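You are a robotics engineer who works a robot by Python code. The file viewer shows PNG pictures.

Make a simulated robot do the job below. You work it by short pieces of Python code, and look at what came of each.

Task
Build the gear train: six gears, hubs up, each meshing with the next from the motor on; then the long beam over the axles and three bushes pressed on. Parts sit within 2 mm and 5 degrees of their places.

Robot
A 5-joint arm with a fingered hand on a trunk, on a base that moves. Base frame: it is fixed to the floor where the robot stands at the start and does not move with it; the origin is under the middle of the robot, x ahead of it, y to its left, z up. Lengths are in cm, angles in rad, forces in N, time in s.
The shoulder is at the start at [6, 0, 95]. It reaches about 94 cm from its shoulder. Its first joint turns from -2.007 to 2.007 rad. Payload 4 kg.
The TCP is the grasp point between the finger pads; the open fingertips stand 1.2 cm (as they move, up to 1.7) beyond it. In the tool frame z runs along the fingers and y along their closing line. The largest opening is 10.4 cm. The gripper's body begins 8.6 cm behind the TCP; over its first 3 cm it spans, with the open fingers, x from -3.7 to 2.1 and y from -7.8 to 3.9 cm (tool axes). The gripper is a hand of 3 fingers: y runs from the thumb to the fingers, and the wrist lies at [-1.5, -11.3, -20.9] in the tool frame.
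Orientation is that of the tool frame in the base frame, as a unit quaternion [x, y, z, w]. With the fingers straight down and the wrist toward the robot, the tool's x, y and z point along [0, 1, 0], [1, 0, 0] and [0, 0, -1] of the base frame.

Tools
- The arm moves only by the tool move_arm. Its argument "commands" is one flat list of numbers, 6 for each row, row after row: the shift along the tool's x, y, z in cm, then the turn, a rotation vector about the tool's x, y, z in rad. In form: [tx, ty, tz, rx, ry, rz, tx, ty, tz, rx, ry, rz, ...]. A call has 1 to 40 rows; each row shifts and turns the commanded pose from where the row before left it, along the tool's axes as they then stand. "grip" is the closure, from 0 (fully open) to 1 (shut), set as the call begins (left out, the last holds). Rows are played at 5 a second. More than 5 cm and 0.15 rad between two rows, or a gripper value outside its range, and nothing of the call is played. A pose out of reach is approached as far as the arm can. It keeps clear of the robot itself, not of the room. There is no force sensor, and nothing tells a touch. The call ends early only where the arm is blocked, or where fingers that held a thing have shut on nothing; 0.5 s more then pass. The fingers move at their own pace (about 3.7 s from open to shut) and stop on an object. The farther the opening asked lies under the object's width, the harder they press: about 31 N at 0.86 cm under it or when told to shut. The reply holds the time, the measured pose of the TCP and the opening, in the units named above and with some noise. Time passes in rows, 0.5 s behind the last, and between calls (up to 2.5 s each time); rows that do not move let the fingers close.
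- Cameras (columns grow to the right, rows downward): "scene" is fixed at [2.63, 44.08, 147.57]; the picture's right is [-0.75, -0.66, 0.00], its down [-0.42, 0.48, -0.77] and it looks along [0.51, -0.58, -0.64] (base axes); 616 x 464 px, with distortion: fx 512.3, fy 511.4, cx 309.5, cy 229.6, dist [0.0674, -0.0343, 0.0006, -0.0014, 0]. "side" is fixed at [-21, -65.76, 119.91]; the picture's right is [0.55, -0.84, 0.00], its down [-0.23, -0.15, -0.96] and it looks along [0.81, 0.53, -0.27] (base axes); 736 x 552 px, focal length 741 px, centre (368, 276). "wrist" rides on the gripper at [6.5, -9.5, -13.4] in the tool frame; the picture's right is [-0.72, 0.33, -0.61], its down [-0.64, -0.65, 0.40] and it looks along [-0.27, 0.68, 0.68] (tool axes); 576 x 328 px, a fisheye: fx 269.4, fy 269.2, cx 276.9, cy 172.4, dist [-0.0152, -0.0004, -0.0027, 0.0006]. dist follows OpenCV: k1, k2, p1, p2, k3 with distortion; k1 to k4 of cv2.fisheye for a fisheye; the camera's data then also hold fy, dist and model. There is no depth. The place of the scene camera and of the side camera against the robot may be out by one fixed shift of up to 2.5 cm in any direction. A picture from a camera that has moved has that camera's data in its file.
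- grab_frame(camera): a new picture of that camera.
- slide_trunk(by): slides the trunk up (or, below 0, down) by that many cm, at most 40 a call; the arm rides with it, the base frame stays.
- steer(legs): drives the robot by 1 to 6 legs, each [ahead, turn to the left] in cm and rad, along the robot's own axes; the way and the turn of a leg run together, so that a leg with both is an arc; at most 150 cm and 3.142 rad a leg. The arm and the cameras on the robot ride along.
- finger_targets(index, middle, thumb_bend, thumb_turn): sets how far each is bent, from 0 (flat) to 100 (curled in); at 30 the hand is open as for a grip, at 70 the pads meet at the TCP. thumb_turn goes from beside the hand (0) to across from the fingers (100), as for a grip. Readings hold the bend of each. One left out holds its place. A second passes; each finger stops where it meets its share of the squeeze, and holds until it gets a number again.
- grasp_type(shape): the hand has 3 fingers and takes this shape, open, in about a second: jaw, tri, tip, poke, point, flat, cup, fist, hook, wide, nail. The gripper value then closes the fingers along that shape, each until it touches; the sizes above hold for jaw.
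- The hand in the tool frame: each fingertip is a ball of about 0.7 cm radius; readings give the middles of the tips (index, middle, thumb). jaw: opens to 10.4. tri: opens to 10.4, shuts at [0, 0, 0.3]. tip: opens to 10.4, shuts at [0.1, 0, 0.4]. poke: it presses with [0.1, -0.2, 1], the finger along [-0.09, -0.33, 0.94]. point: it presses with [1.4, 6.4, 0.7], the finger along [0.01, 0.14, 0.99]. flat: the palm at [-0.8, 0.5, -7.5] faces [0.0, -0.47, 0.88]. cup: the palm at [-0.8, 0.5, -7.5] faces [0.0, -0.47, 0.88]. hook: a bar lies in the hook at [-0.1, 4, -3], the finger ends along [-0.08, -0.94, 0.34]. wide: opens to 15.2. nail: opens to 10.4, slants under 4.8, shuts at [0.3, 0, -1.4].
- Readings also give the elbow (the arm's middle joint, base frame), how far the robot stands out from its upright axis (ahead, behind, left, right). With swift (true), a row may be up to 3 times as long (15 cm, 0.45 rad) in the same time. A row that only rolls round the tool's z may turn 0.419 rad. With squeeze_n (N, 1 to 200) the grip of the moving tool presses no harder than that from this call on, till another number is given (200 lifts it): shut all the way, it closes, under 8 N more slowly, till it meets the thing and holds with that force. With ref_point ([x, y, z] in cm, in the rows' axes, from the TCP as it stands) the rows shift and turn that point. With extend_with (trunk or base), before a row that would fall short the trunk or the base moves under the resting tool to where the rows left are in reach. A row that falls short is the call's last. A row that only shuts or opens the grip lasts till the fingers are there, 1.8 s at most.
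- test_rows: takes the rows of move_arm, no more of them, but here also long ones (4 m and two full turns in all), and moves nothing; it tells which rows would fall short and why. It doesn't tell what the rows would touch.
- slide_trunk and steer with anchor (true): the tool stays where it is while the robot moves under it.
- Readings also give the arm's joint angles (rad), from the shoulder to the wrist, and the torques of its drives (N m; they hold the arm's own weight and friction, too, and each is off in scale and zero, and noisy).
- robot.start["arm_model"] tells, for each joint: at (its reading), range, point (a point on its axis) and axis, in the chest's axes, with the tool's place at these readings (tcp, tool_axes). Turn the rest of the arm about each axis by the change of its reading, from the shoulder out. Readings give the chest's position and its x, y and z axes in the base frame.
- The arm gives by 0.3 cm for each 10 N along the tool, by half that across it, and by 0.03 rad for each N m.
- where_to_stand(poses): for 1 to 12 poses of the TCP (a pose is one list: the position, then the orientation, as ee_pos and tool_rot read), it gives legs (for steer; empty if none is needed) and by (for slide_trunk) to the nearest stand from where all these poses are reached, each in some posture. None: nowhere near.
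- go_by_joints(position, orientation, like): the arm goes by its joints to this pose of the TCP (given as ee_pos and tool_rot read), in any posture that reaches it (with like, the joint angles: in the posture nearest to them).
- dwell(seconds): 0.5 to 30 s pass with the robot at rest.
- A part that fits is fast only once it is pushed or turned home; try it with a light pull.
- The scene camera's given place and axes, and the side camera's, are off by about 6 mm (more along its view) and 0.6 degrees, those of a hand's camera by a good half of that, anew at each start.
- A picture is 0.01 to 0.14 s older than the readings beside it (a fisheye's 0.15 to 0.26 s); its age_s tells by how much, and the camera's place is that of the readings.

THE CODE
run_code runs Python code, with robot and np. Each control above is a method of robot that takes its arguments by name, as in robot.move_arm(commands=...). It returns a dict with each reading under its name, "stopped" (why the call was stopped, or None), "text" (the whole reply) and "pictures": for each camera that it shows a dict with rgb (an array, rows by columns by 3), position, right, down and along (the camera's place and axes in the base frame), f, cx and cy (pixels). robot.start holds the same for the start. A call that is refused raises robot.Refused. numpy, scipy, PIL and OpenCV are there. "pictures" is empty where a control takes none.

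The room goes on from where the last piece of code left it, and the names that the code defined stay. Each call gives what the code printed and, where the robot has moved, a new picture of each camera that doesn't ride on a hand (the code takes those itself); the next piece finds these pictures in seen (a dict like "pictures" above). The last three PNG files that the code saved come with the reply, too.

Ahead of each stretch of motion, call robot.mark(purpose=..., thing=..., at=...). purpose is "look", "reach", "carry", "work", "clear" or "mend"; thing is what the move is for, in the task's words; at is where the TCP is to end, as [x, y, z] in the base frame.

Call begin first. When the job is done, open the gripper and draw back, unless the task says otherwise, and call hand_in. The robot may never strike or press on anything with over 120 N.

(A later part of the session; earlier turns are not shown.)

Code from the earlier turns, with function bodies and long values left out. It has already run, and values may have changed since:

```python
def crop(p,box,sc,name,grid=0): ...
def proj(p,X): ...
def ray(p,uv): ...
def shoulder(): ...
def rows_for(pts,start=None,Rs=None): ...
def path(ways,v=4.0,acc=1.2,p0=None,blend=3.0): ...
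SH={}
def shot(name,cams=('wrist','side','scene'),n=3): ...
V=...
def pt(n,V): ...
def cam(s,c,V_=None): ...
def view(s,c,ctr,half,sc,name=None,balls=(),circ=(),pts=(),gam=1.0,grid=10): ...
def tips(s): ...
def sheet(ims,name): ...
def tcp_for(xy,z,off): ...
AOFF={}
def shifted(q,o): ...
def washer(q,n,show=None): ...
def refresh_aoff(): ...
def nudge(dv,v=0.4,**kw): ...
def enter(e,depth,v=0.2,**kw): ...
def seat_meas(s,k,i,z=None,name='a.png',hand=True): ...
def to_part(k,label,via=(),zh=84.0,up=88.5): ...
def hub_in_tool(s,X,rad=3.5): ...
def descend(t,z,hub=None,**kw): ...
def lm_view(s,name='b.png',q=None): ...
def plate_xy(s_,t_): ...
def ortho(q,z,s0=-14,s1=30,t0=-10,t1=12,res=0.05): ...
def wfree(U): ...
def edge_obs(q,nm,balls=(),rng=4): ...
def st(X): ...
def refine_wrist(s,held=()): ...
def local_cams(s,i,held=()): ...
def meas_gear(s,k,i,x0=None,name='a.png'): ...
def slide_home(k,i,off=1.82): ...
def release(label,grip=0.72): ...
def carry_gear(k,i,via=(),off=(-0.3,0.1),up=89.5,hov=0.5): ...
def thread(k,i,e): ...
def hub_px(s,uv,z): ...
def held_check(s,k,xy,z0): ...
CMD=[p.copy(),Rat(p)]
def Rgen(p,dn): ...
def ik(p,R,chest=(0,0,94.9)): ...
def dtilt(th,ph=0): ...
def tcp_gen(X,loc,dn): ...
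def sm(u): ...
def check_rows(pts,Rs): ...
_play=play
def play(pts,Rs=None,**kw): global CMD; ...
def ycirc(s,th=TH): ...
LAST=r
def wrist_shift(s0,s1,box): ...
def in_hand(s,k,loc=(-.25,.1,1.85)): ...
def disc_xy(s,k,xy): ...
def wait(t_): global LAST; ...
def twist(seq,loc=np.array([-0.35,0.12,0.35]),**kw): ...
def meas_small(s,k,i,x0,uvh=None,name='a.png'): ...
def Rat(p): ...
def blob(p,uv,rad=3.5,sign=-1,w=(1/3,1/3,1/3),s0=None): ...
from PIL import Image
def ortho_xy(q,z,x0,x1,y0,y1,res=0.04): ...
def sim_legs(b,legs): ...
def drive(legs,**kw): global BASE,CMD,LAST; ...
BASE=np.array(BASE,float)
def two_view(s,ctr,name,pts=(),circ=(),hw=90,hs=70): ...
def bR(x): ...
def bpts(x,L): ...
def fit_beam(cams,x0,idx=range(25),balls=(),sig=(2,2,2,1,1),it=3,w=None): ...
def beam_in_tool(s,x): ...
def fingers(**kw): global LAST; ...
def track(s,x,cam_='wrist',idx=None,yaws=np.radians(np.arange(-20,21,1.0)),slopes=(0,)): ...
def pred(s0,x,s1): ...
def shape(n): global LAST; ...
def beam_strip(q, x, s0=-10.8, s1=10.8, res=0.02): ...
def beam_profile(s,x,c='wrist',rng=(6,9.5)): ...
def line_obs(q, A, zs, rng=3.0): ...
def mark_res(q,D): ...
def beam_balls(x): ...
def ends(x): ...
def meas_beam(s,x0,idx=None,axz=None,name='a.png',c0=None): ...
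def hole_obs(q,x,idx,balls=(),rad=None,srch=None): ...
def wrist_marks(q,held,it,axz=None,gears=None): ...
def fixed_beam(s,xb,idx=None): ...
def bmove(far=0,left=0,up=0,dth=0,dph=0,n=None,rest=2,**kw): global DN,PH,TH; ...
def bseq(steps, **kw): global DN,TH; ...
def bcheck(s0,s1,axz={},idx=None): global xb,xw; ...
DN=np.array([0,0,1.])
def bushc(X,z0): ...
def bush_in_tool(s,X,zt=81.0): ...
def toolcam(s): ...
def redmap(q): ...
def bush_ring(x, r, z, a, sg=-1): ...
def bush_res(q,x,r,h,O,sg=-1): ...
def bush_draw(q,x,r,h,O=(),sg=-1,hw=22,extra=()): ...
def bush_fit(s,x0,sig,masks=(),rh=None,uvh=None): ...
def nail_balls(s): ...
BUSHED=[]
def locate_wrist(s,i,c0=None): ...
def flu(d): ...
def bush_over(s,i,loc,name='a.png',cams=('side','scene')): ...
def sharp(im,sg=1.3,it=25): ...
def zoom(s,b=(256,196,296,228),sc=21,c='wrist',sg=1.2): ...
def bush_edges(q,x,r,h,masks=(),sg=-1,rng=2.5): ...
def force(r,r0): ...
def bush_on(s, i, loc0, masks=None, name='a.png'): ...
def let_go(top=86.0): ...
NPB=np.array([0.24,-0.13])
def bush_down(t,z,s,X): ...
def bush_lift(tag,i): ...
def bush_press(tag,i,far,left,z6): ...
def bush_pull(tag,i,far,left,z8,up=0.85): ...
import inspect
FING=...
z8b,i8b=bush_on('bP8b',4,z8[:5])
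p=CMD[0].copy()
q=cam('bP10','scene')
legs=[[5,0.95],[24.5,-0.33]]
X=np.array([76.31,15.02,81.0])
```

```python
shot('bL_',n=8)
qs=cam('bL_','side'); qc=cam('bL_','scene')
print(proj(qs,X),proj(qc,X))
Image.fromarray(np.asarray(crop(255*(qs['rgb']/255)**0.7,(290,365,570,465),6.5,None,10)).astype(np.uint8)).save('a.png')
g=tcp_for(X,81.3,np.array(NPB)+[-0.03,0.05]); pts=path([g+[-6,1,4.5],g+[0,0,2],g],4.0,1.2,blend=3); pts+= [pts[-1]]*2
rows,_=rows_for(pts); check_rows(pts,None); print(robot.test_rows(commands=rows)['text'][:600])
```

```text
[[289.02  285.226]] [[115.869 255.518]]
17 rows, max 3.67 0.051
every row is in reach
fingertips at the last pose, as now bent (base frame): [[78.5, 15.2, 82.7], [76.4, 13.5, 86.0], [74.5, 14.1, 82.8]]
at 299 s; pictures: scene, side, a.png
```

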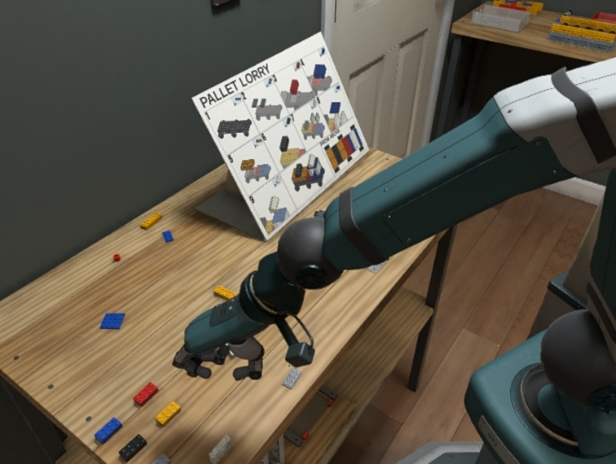

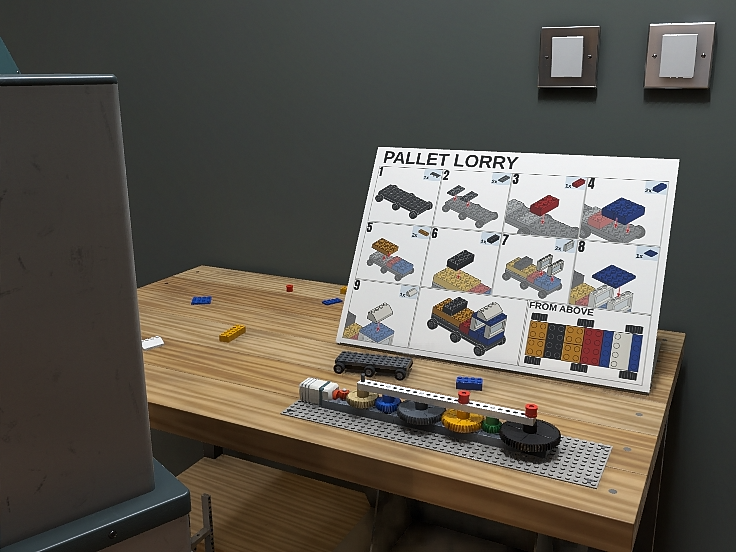

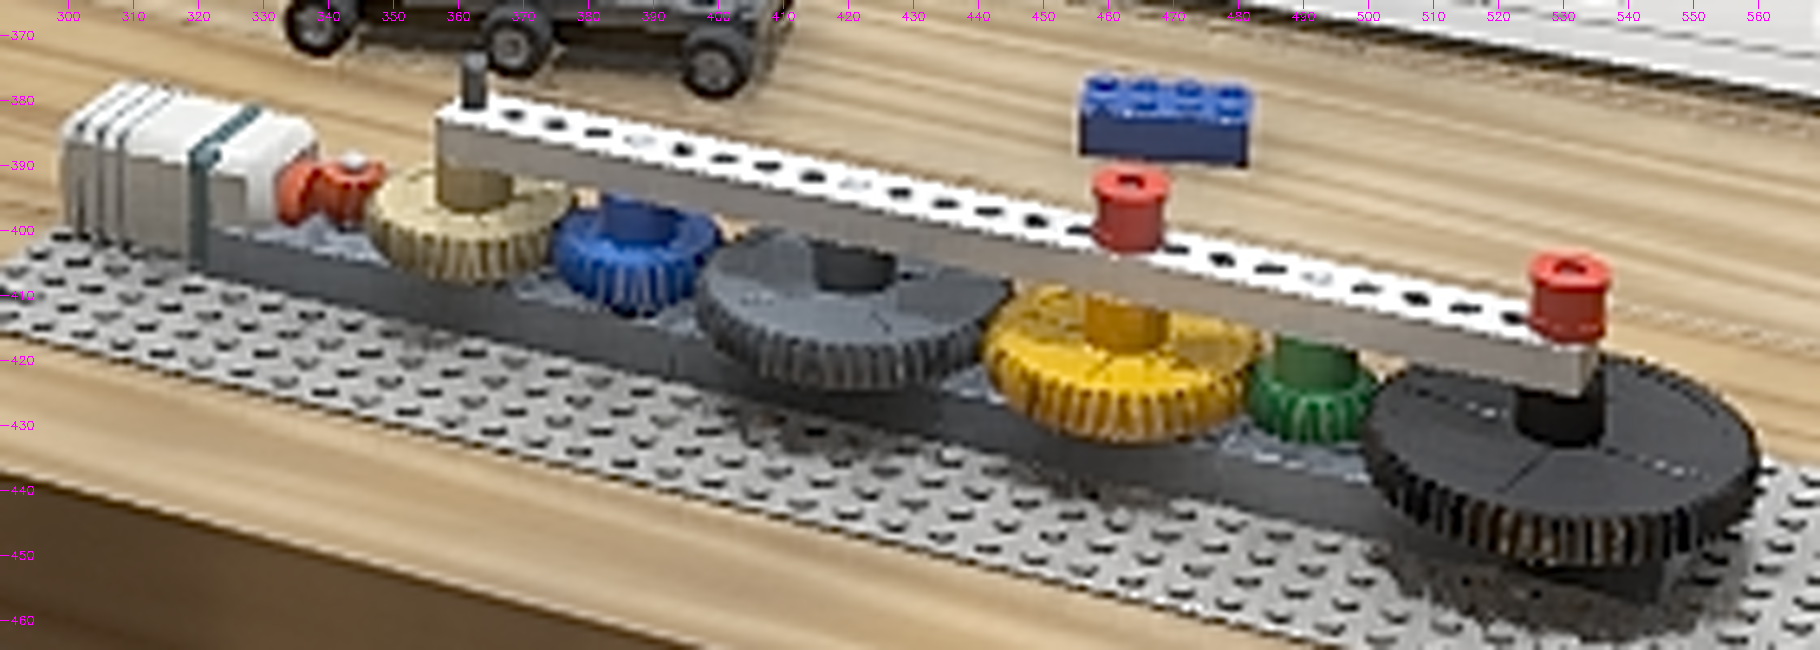

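```python
r=play(pts,grip=0.75)
shot('bL0',n=4); t=bush_in_tool('bL0',X); two_view('bL0',X,'a.png',circ=bushc(X,80.03),hw=60,hs=40)
Image.fromarray(np.asarray(view('bL0','side',X,40,12,gam=0.8,circ=bushc(X,80.03))).astype(np.uint8)).save('b.png')
```

```text
t 302.9 cmd [76.442 14.838 81.3  ] meas-cmd [ 0.138 -0.258 -0.29 ] rot [-0.005  0.004  0.   ] gap 2.66 stop None
   tips [[0.22, 1.99, -1.43], [-0.95, -0.41, -4.68], [0.12, -2.16, -1.49]] bend [71.0, 93.0, 50.0, 100.0] tq [-1.39, -23.81, -0.59, -7.92, 0.19, -0.65, 0.02] chest [0.14, -12.6, 95.08]
bush top in tool [ 0.54  -0.049 -0.013] px [264.445 214.527] zc 80.98733924647325
at 303 s; pictures: scene, side, a.png, b.png
```

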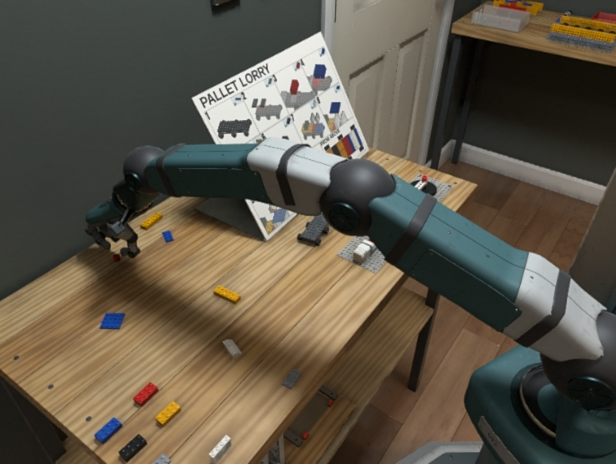

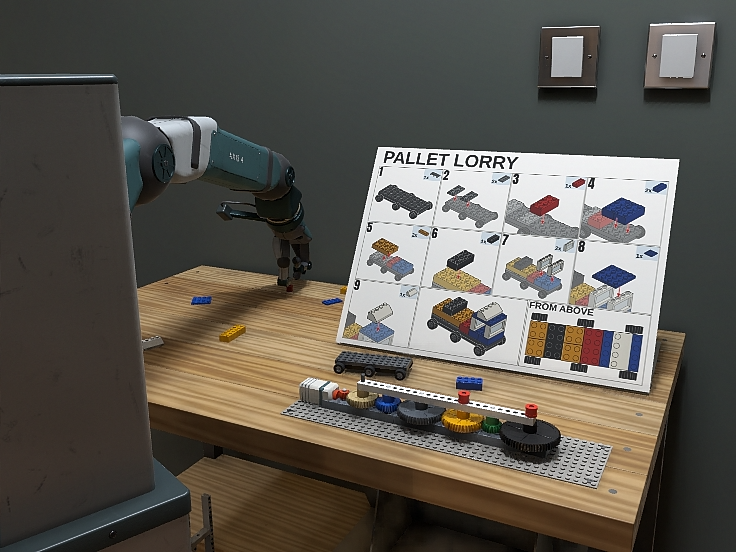

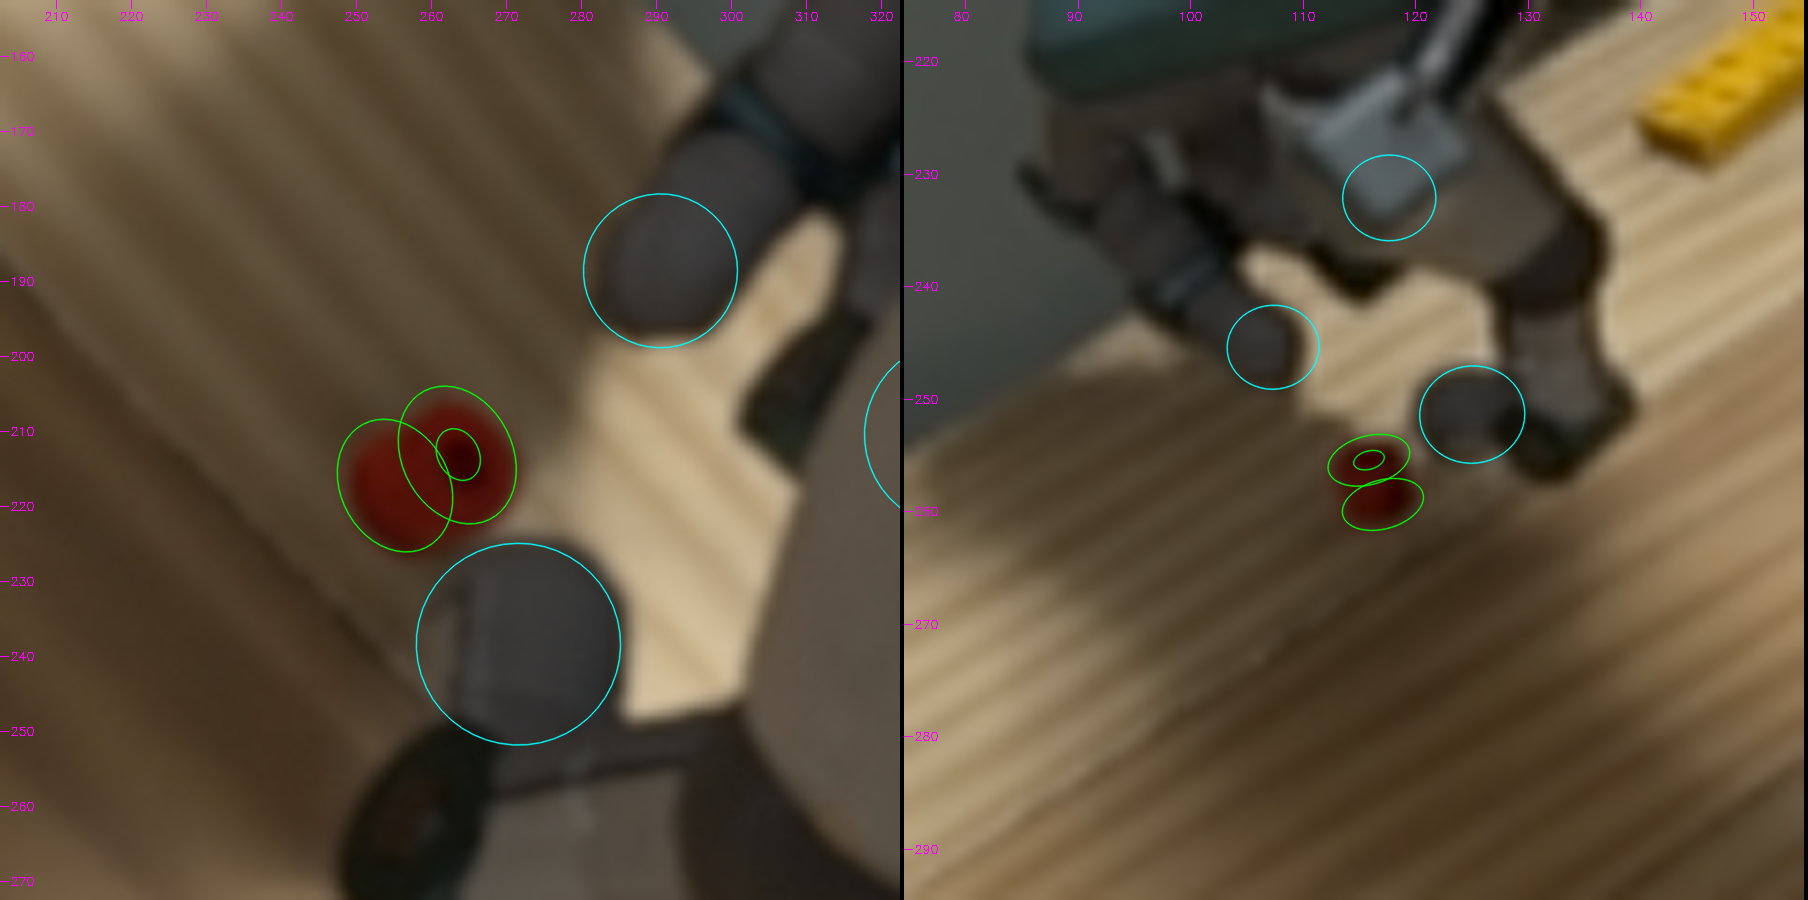

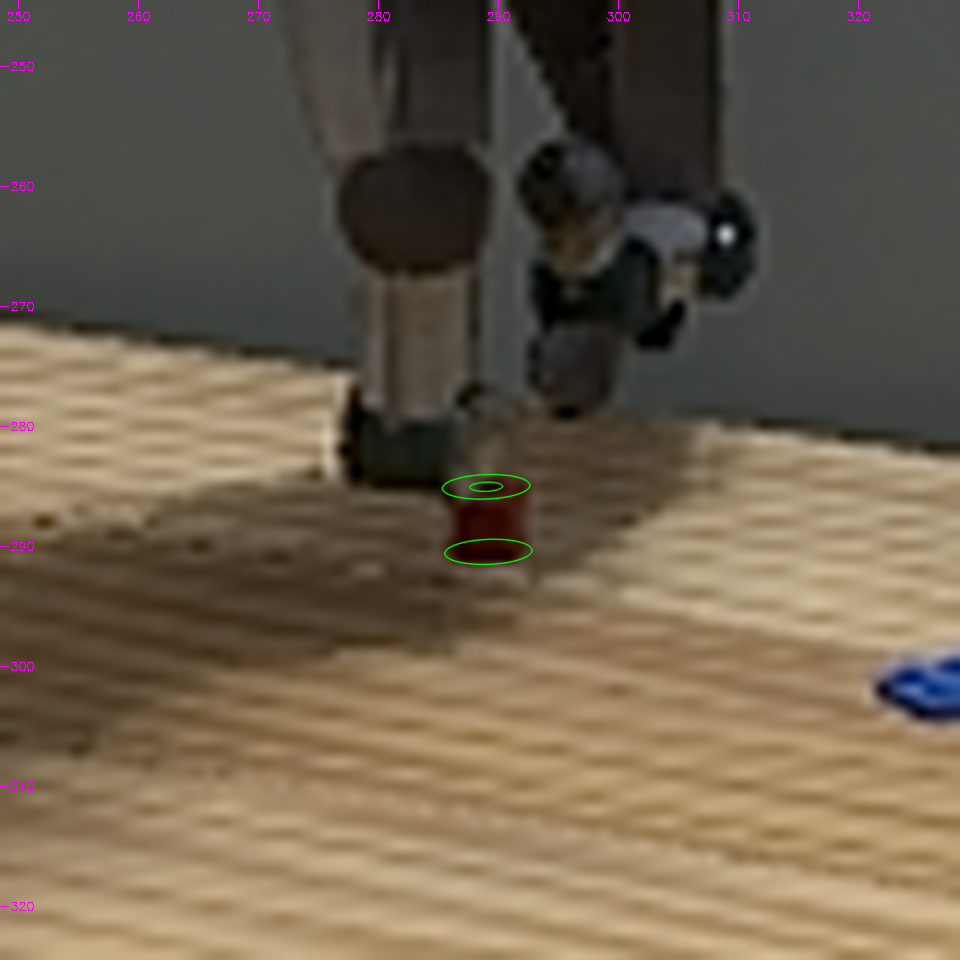

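```python
NPB=np.array([0.26,-0.18])
t1,tq=bush_down(t,79.8,'bL1',X)
zf,i_=bush_fit('bL1',[t1[0],t1[1],-0.52,0,0],[1,1,1e-3,.03,.03],[FING[1]+np.float32([0,6])])
two_view('bL1',X,'a.png',circ=bushc(X,80.03),hw=40,hs=25)
sheet([i_,np.asarray(view('bL1','side',X,28,10,gam=0.7,circ=bushc(X,80.03),balls=[(t_,rr) for t_,rr in zip(tips('bL1'),(.7,.7,.8))]))],'b.png')
```

```text
t 304.3 cmd [76.495 15.143 79.8  ] meas-cmd [ 0.165 -0.383  0.   ] rot [-0.004  0.005 -0.001] gap 2.66 stop None
   tips [[0.22, 1.99, -1.43], [-0.95, -0.41, -4.68], [0.12, -2.16, -1.49]] bend [71.0, 93.0, 50.0, 100.0] tq [-1.07, -23.27, -0.61, -8.47, 0.18, -0.59, 0.03] chest [0.14, -12.6, 95.08]
   force on hand out, up [ 0.2 -0.1] left 0.4
bush top in tool [ 0.327 -0.106 -1.189] px [277.294 211.852] zc 79.81064195000641
bL1 bush bottom in tool [ 0.376 -0.125 -0.52 ] tilt [0.032 0.053] r,h [0.625 1.047] rms 0.64 sd [0.013 0.017 0.001 0.014 0.015]
at 304 s; pictures: scene, side, a.png, b.png
```

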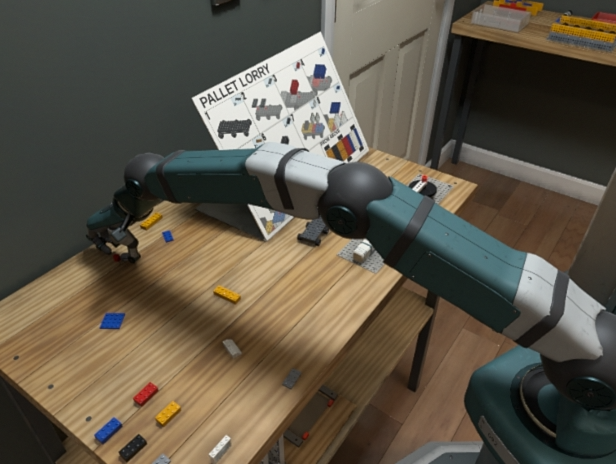

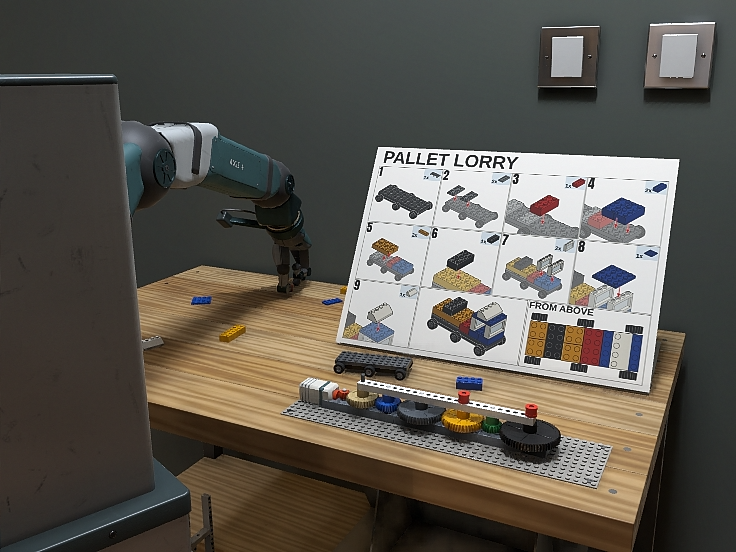

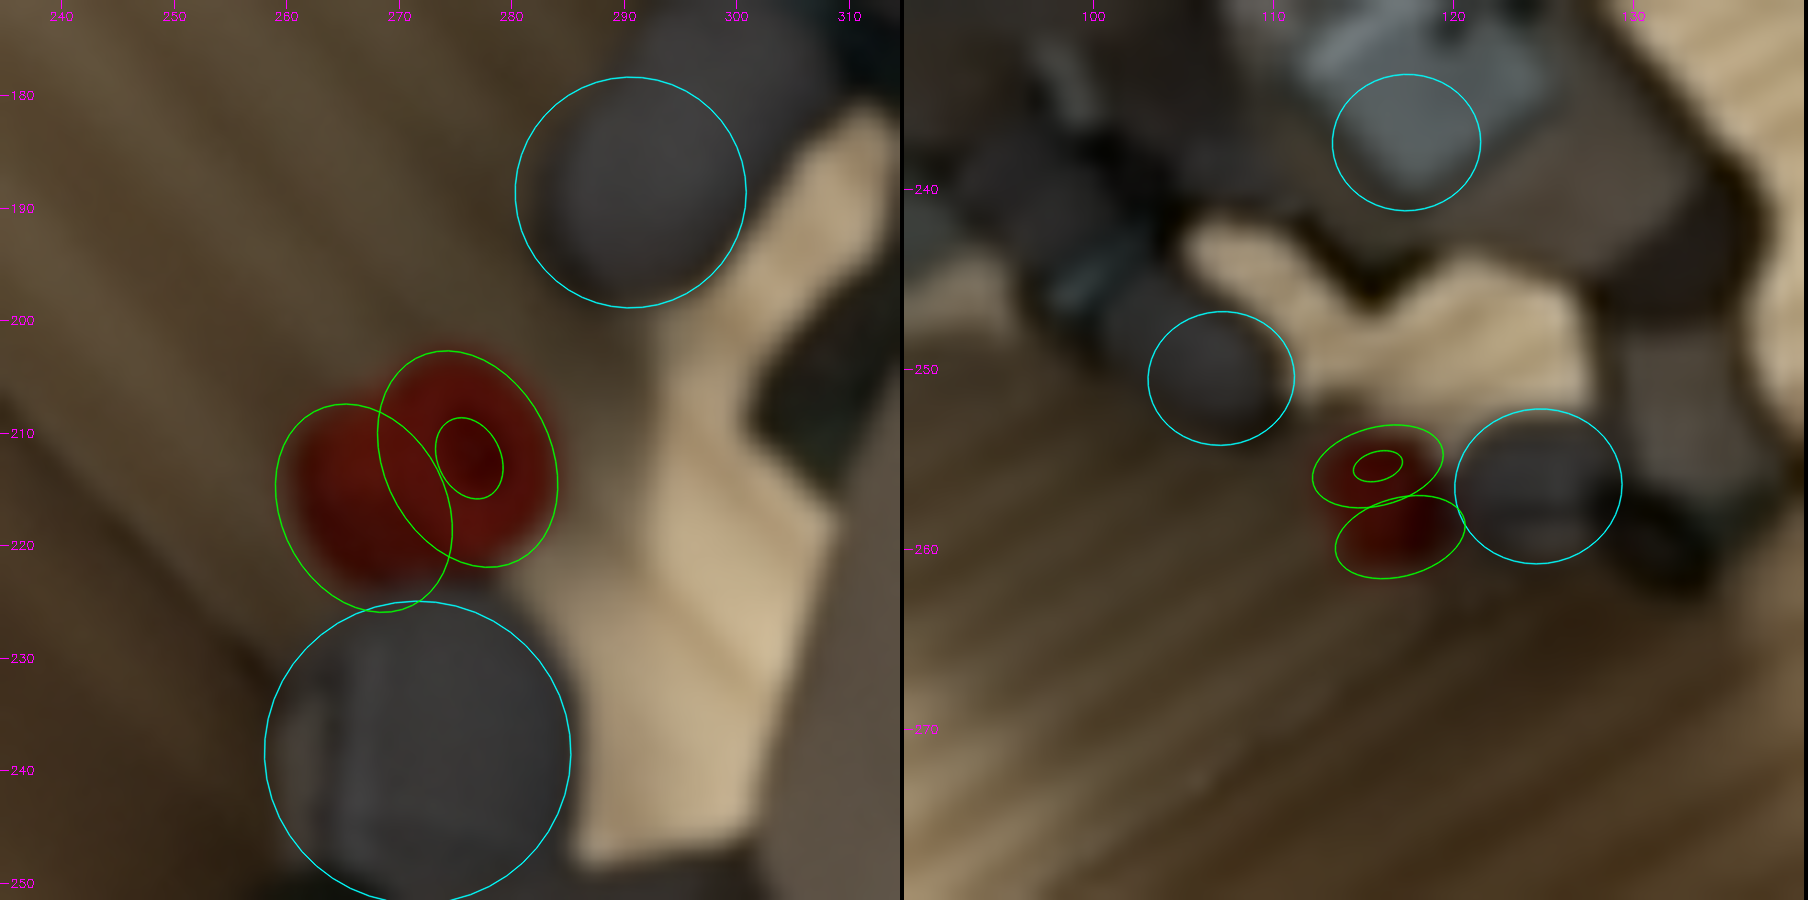

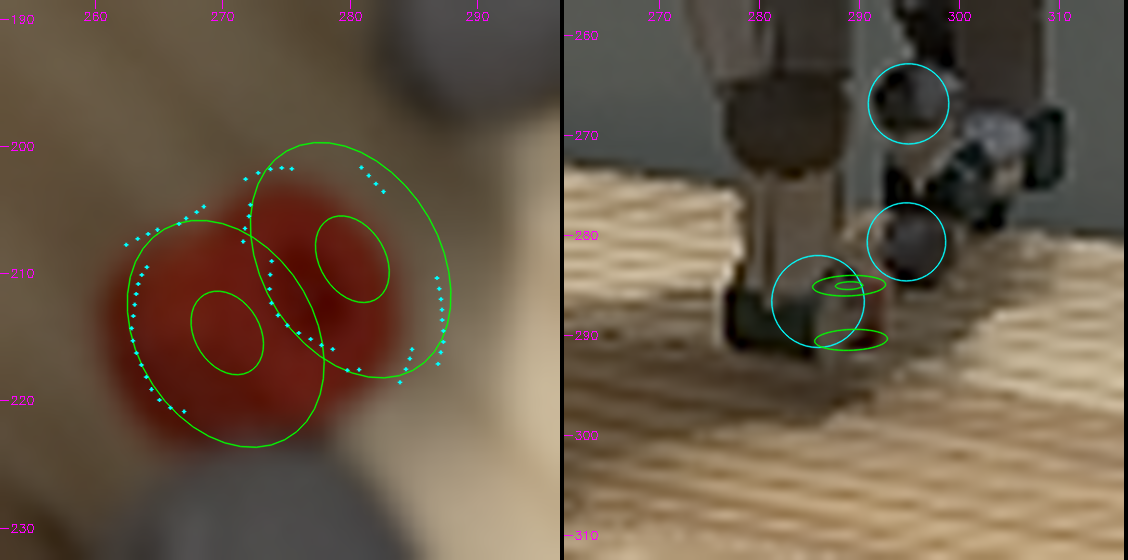

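```python
g=CMD[0]+CMD[1]@np.r_[0.07,0.06,0]; g[2]=79.46; r0=LAST['joint torques']
r=play([(CMD[0]+g)/2,g,g,g]); force(r,r0); shot('bL1b',n=4); t2=bush_in_tool('bL1b',X)
if -1.68<t2[2]<-1.42 and abs(t2[0]-0.26)<0.14:
    z3=bush_lift('bL',1)
else: two_view('bL1b',X,'a.png',circ=bushc(X,80.03),hw=40,hs=25)
```

```text
t 305.2 cmd [76.535 15.226 79.46 ] meas-cmd [ 0.185 -0.416 -0.02 ] rot [-0.004  0.005 -0.002] gap 2.66 stop None
   tips [[0.22, 1.99, -1.43], [-0.95, -0.41, -4.68], [0.12, -2.16, -1.49]] bend [71.0, 93.0, 50.0, 100.0] tq [-1.06, -24.04, -0.57, -7.91, 0.17, -0.65, 0.04] chest [0.15, -12.6, 95.08]
   force on hand out, up [-0.  -0.1] left 0.0
bush top in tool [ 0.253 -0.268 -1.58 ] px [281.141 212.634] zc 79.4199974500742
t 307.5 cmd [76.535 15.226 79.46 ] meas-cmd [ 0.185 -0.426  0.01 ] rot [-0.004  0.005 -0.002] gap 0.55 stop None
   tips [[0.42, 0.49, -1.36], [-0.86, -0.27, -5.27], [0.27, -1.66, -1.41]] bend [76.0, 97.0, 50.0, 100.0] tq [-1.2, -22.92, -0.46, -7.99, 0.18, -0.49, 0.03] chest [0.14, -12.6, 95.08]
bL2 bush bottom in tool [ 0.354 -0.45  -0.5  ] tilt [-0.049  0.116] r,h [0.625 1.047] rms 0.44 sd [0.011 0.024 0.001 0.015 0.035]
t 308.6 cmd [76.535 15.226 80.76 ] meas-cmd [ 0.215 -0.286 -0.14 ] rot [-0.004  0.005 -0.002] gap 0.55 stop None
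   tips [[0.42, 0.49, -1.36], [-0.87, -0.16, -5.58], [0.27, -1.66, -1.41]] bend [76.0, 99.0, 50.0, 100.0] tq [-1.05, -23.35, -0.38, -8.61, 0.17, -0.49, 0.05] chest [0.15, -12.6, 95.08]
bL3 bush bottom in tool [ 0.315 -0.395 -0.5  ] tilt [0.019 0.028] r,h [0.625 1.047] rms 0.29 sd [0.01  0.024 0.001 0.014 0.031]
at 309 s; pictures: scene, side, a.png, b.png
```

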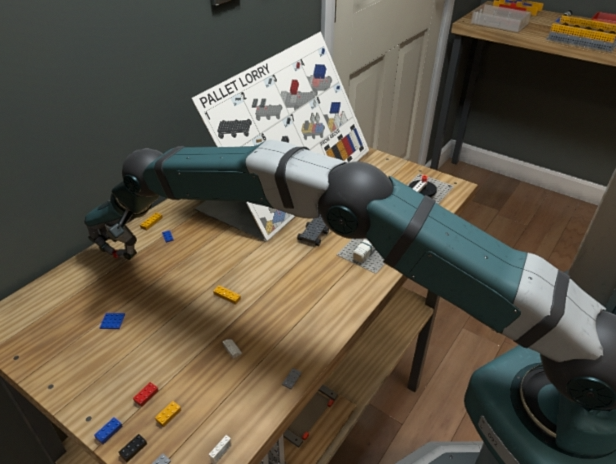

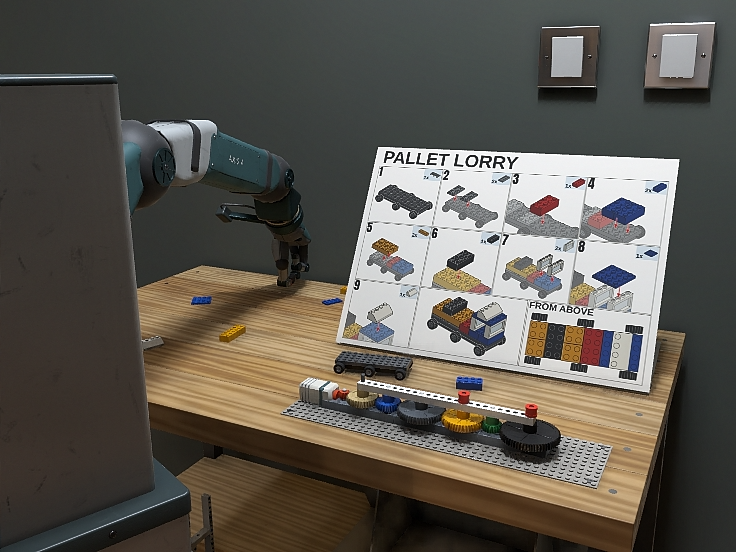

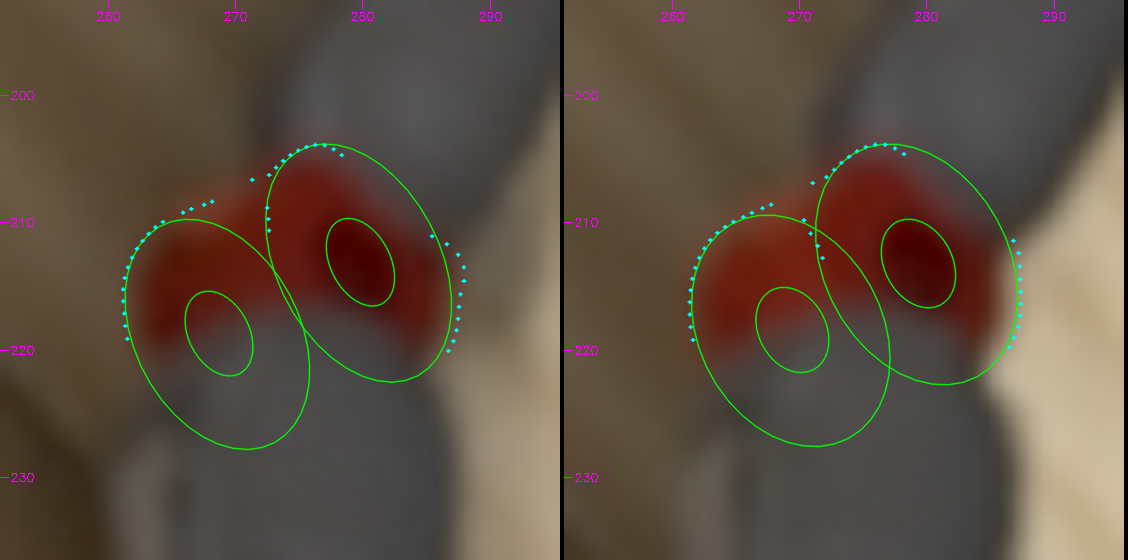

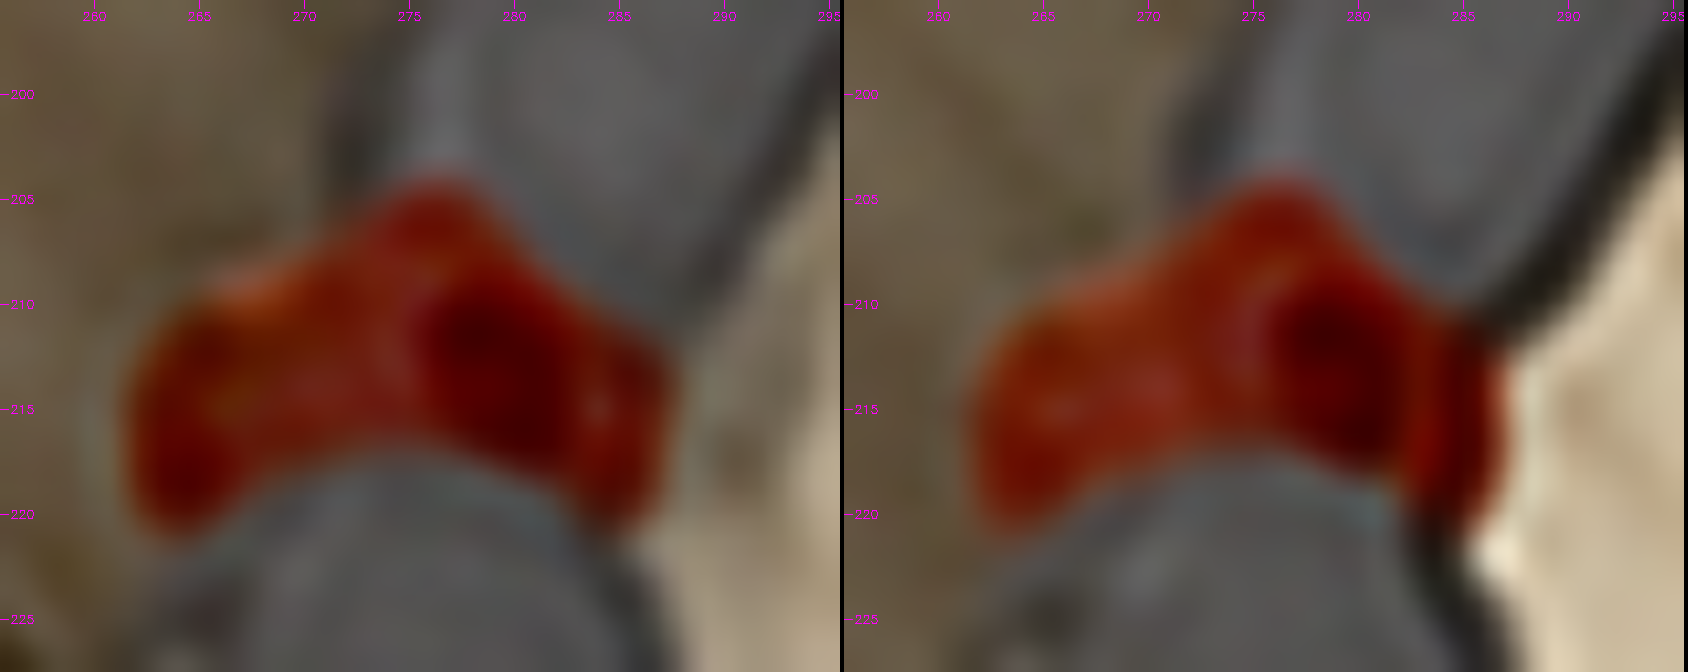

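```python
ZB=-0.53
FING=[np.array([[278,199],[278,204],[281,208],[285.5,211.5],[290,212],[300,200],[290,180]],np.float32),np.array([[261,222.5],[267,219],[272,217],[278,216.5],[282,219],[284,222],[290,222],[290,240],[261,240]],np.float32)]
z3,_=bush_fit('bL3',[0.32,-0.41,ZB,0.02,0.03],[1,1,1e-3,.3,.3],FING); BLOC=z3[:3].copy(); A=pt('a1t',V)
g=tcp_gen(A+[0,0,0.45],BLOC,DN)+[-0.12,0.1,0]
p=CMD[0]
pts=path([p+[-1,-0.3,3.5],[53,4,87],[45,-14,87.5],g+[0,0,2.2],g],3.2,0.9,blend=6); pts+=[pts[-1]]*3
rows,_=rows_for(pts); check_rows(pts,None); tx=robot.test_rows(commands=rows)['text']; print(tx[:200]); print(np.round(pts,1))
if tx.startswith('every row'):
    r=play(pts); shot('bL4',n=5)
    z4,i4=bush_fit('bL4',z3[:5],[1,1,1e-3,.3,.3],FING)
    Image.fromarray(np.clip(SH['bL4']['wrist']['rgb'],0,255).astype(np.uint8)).resize((1728,984),Image.BICUBIC).save('b.png')
    x=bush_over('bL4',1,z4[:5],'a.png')
```

```text
bL3 bush bottom in tool [ 0.331 -0.427 -0.53 ] tilt [0.013 0.044] r,h [0.625 1.047] rms 0.24 sd [0.01  0.021 0.001 0.012 0.023]
25 rows, max 3.09 0.071
every row is in reach
fingertips at the last pose, as now bent (base frame): [[43.8, -22.8, 86.3], [42.7, -23.7, 90.6], [41.8, -22.0, 86.5]]
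[[ 76.4  15.2  81.3]
 [ 76.   15.1  82.6]
 [ 74.4  14.4  83.9]
 [ 71.7  13.1  84.7]
 [ 68.9  11.7  85.1]
 [ 66.2  10.4  85.4]
 [ 63.4   9.   85.7]
 [ 60.6   7.7  86.1]
 [ 57.9   6.4  86.4]
 [ 55.3   4.7  86.7]
 [ 53.1   2.6  86.9]
 [ 51.3   0.   87.1]
 [ 50.   -2.8  87.2]
 [ 48.7  -5.6  87.3]
 [ 47.5  -8.4  87.3]
 [ 46.3 -11.3  87.4]
 [ 45.2 -14.2  87.4]
 [ 44.4 -17.1  87.3]
 [ 43.7 -20.2  87. ]
 [ 43.3 -22.3  86.5]
 [ 43.2 -22.7  85.3]
 [ 43.2 -22.7  84.7]
 [ 43.2 -22.7  84.7]
 [ 43.2 -22.7  84.7]
 [ 43.2 -22.7  84.7]]
t 313.7 cmd [ 43.167 -22.738  84.747] meas-cmd [-0.017 -0.282  0.353] rot [-0.003  0.001  0.   ] gap 0.55 stop None
   tips [[0.42, 0.49, -1.36], [-0.87, -0.16, -5.58], [0.27, -1.66, -1.41]] bend [76.0, 99.0, 50.0, 100.0] tq [-0.87, -9.23, -0.61, -6.74, 0.16, -0.52, 0.02] chest [0.13, -12.6, 95.08]
bL4 bush bottom in tool [ 0.337 -0.41  -0.53 ] tilt [-0.003  0.043] r,h [0.625 1.047] rms 0.27 sd [0.01  0.019 0.001 0.012 0.02 ]
Traceback (most recent call last):
  File "code160", line 12, in <module>
    x=bush_over('bL4',1,z4[:5],'a.png')
  File "code121", line 25, in bush_over
    q,p,R=locate_wrist(s,i); A=pt(f'a{i}t',V); u=R@np.r_[loc[3:5],-1]; x=np.r_[p+R@loc[:3],u[:2]/u[2]]
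          ~~~~~~~~~~~~^^^^^
  File "code121", line 20, in locate_wrist
    c=least_squares(f,c,x_scale=[.05]*3+[.002]*3).x
      ~~~~~~~~~~~~~^^^^^^^^^^^^^^^^^^^^^^^^^^^^^^
  File "code121", line 19, in f
    e=(proj(adj(q0,c),Hh)-B).ravel(); return np.r_[2*np.sign(e)*np.sqrt(np.log1p((e/(0.25 if it else 1.5))**2)),0.7*mark_res(adj(q0,c),D) if D else [],c[:3]/0.2,c[3:]/0.003]
       ~~~~~~~~~~~~~~~~~~^~
ValueError: operands could not be broadcast together with shapes (0,2) (0,)
at 314 s; pictures: scene, side, b.png
```

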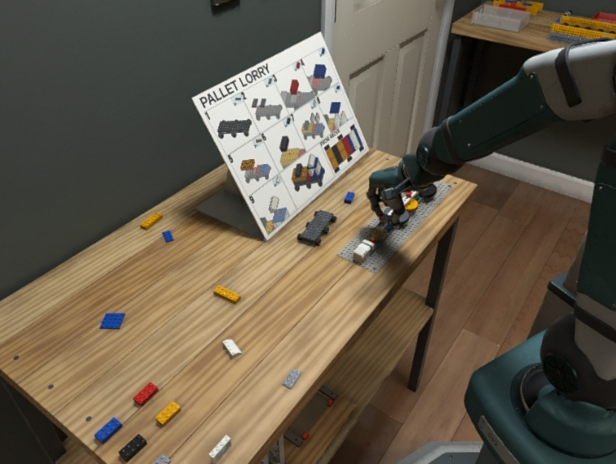

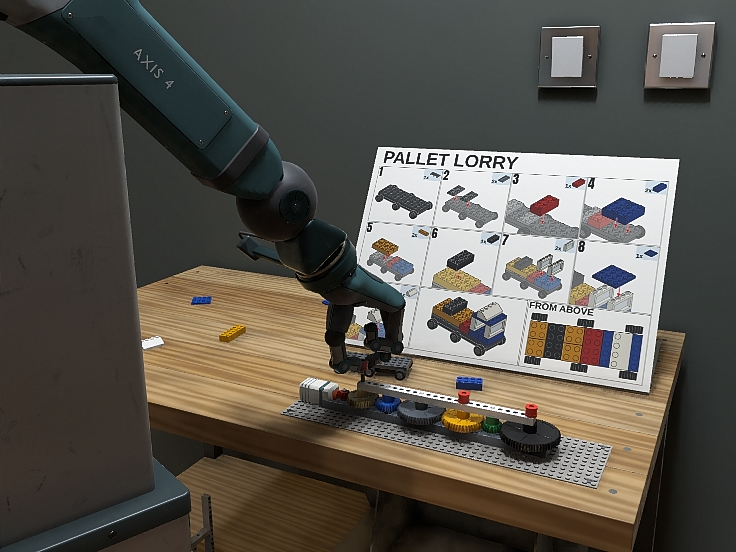

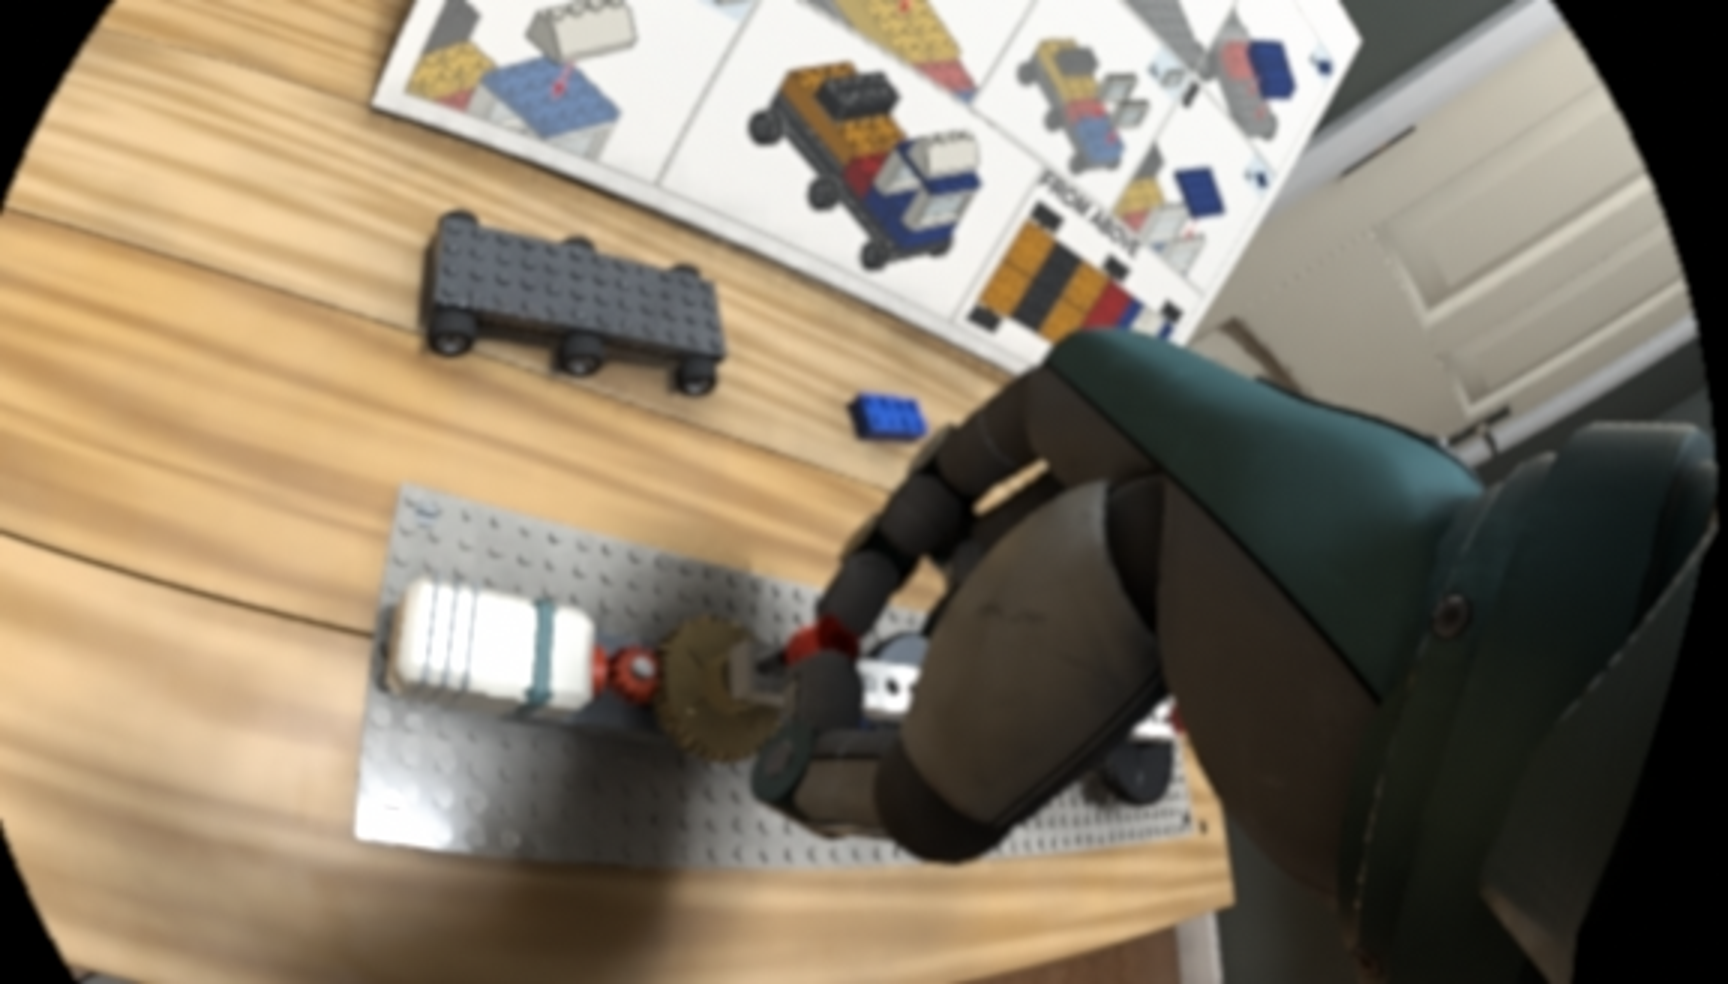

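```python
print(AOFF)
shot('bL4',n=10)
qs=cam('bL4','side'); print(proj(qs,A),proj(cam('bL4','wrist'),A),proj(cam('bL4','scene'),A))
sheet([crop(255*(qs['rgb']/255)**0.5,(342,352,382,392),22,None,5),crop(255*(sharp(SH['bL4']['wrist']['rgb'],1.2)/255)**0.5,(236,190,296,250),14.66,None,5)],'a.png')
```

```text
{('side', 1): array([ 0.074, -0.001]), ('side', 2): array([-0.158, -0.   ]), ('side', 3): array([0.095, 0.001]), ('side', 4): array([0.102, 0.003]), ('side', 5): array([0.124, 0.005]), ('side', 6): array([0.133, 0.008]), ('scene', 1): array([0.04 , 0.005]), ('scene', 2): array([-0.015, -0.002]), ('scene', 3): array([-0.079, -0.011]), ('scene', 4): array([0.032, 0.005]), ('scene', 5): array([-0.017, -0.003]), ('scene', 6): array([0.019, 0.003])}
[[362.295 373.801]] [[262.042 217.375]] [[379.684 221.565]]
at 314 s; pictures: a.png
```

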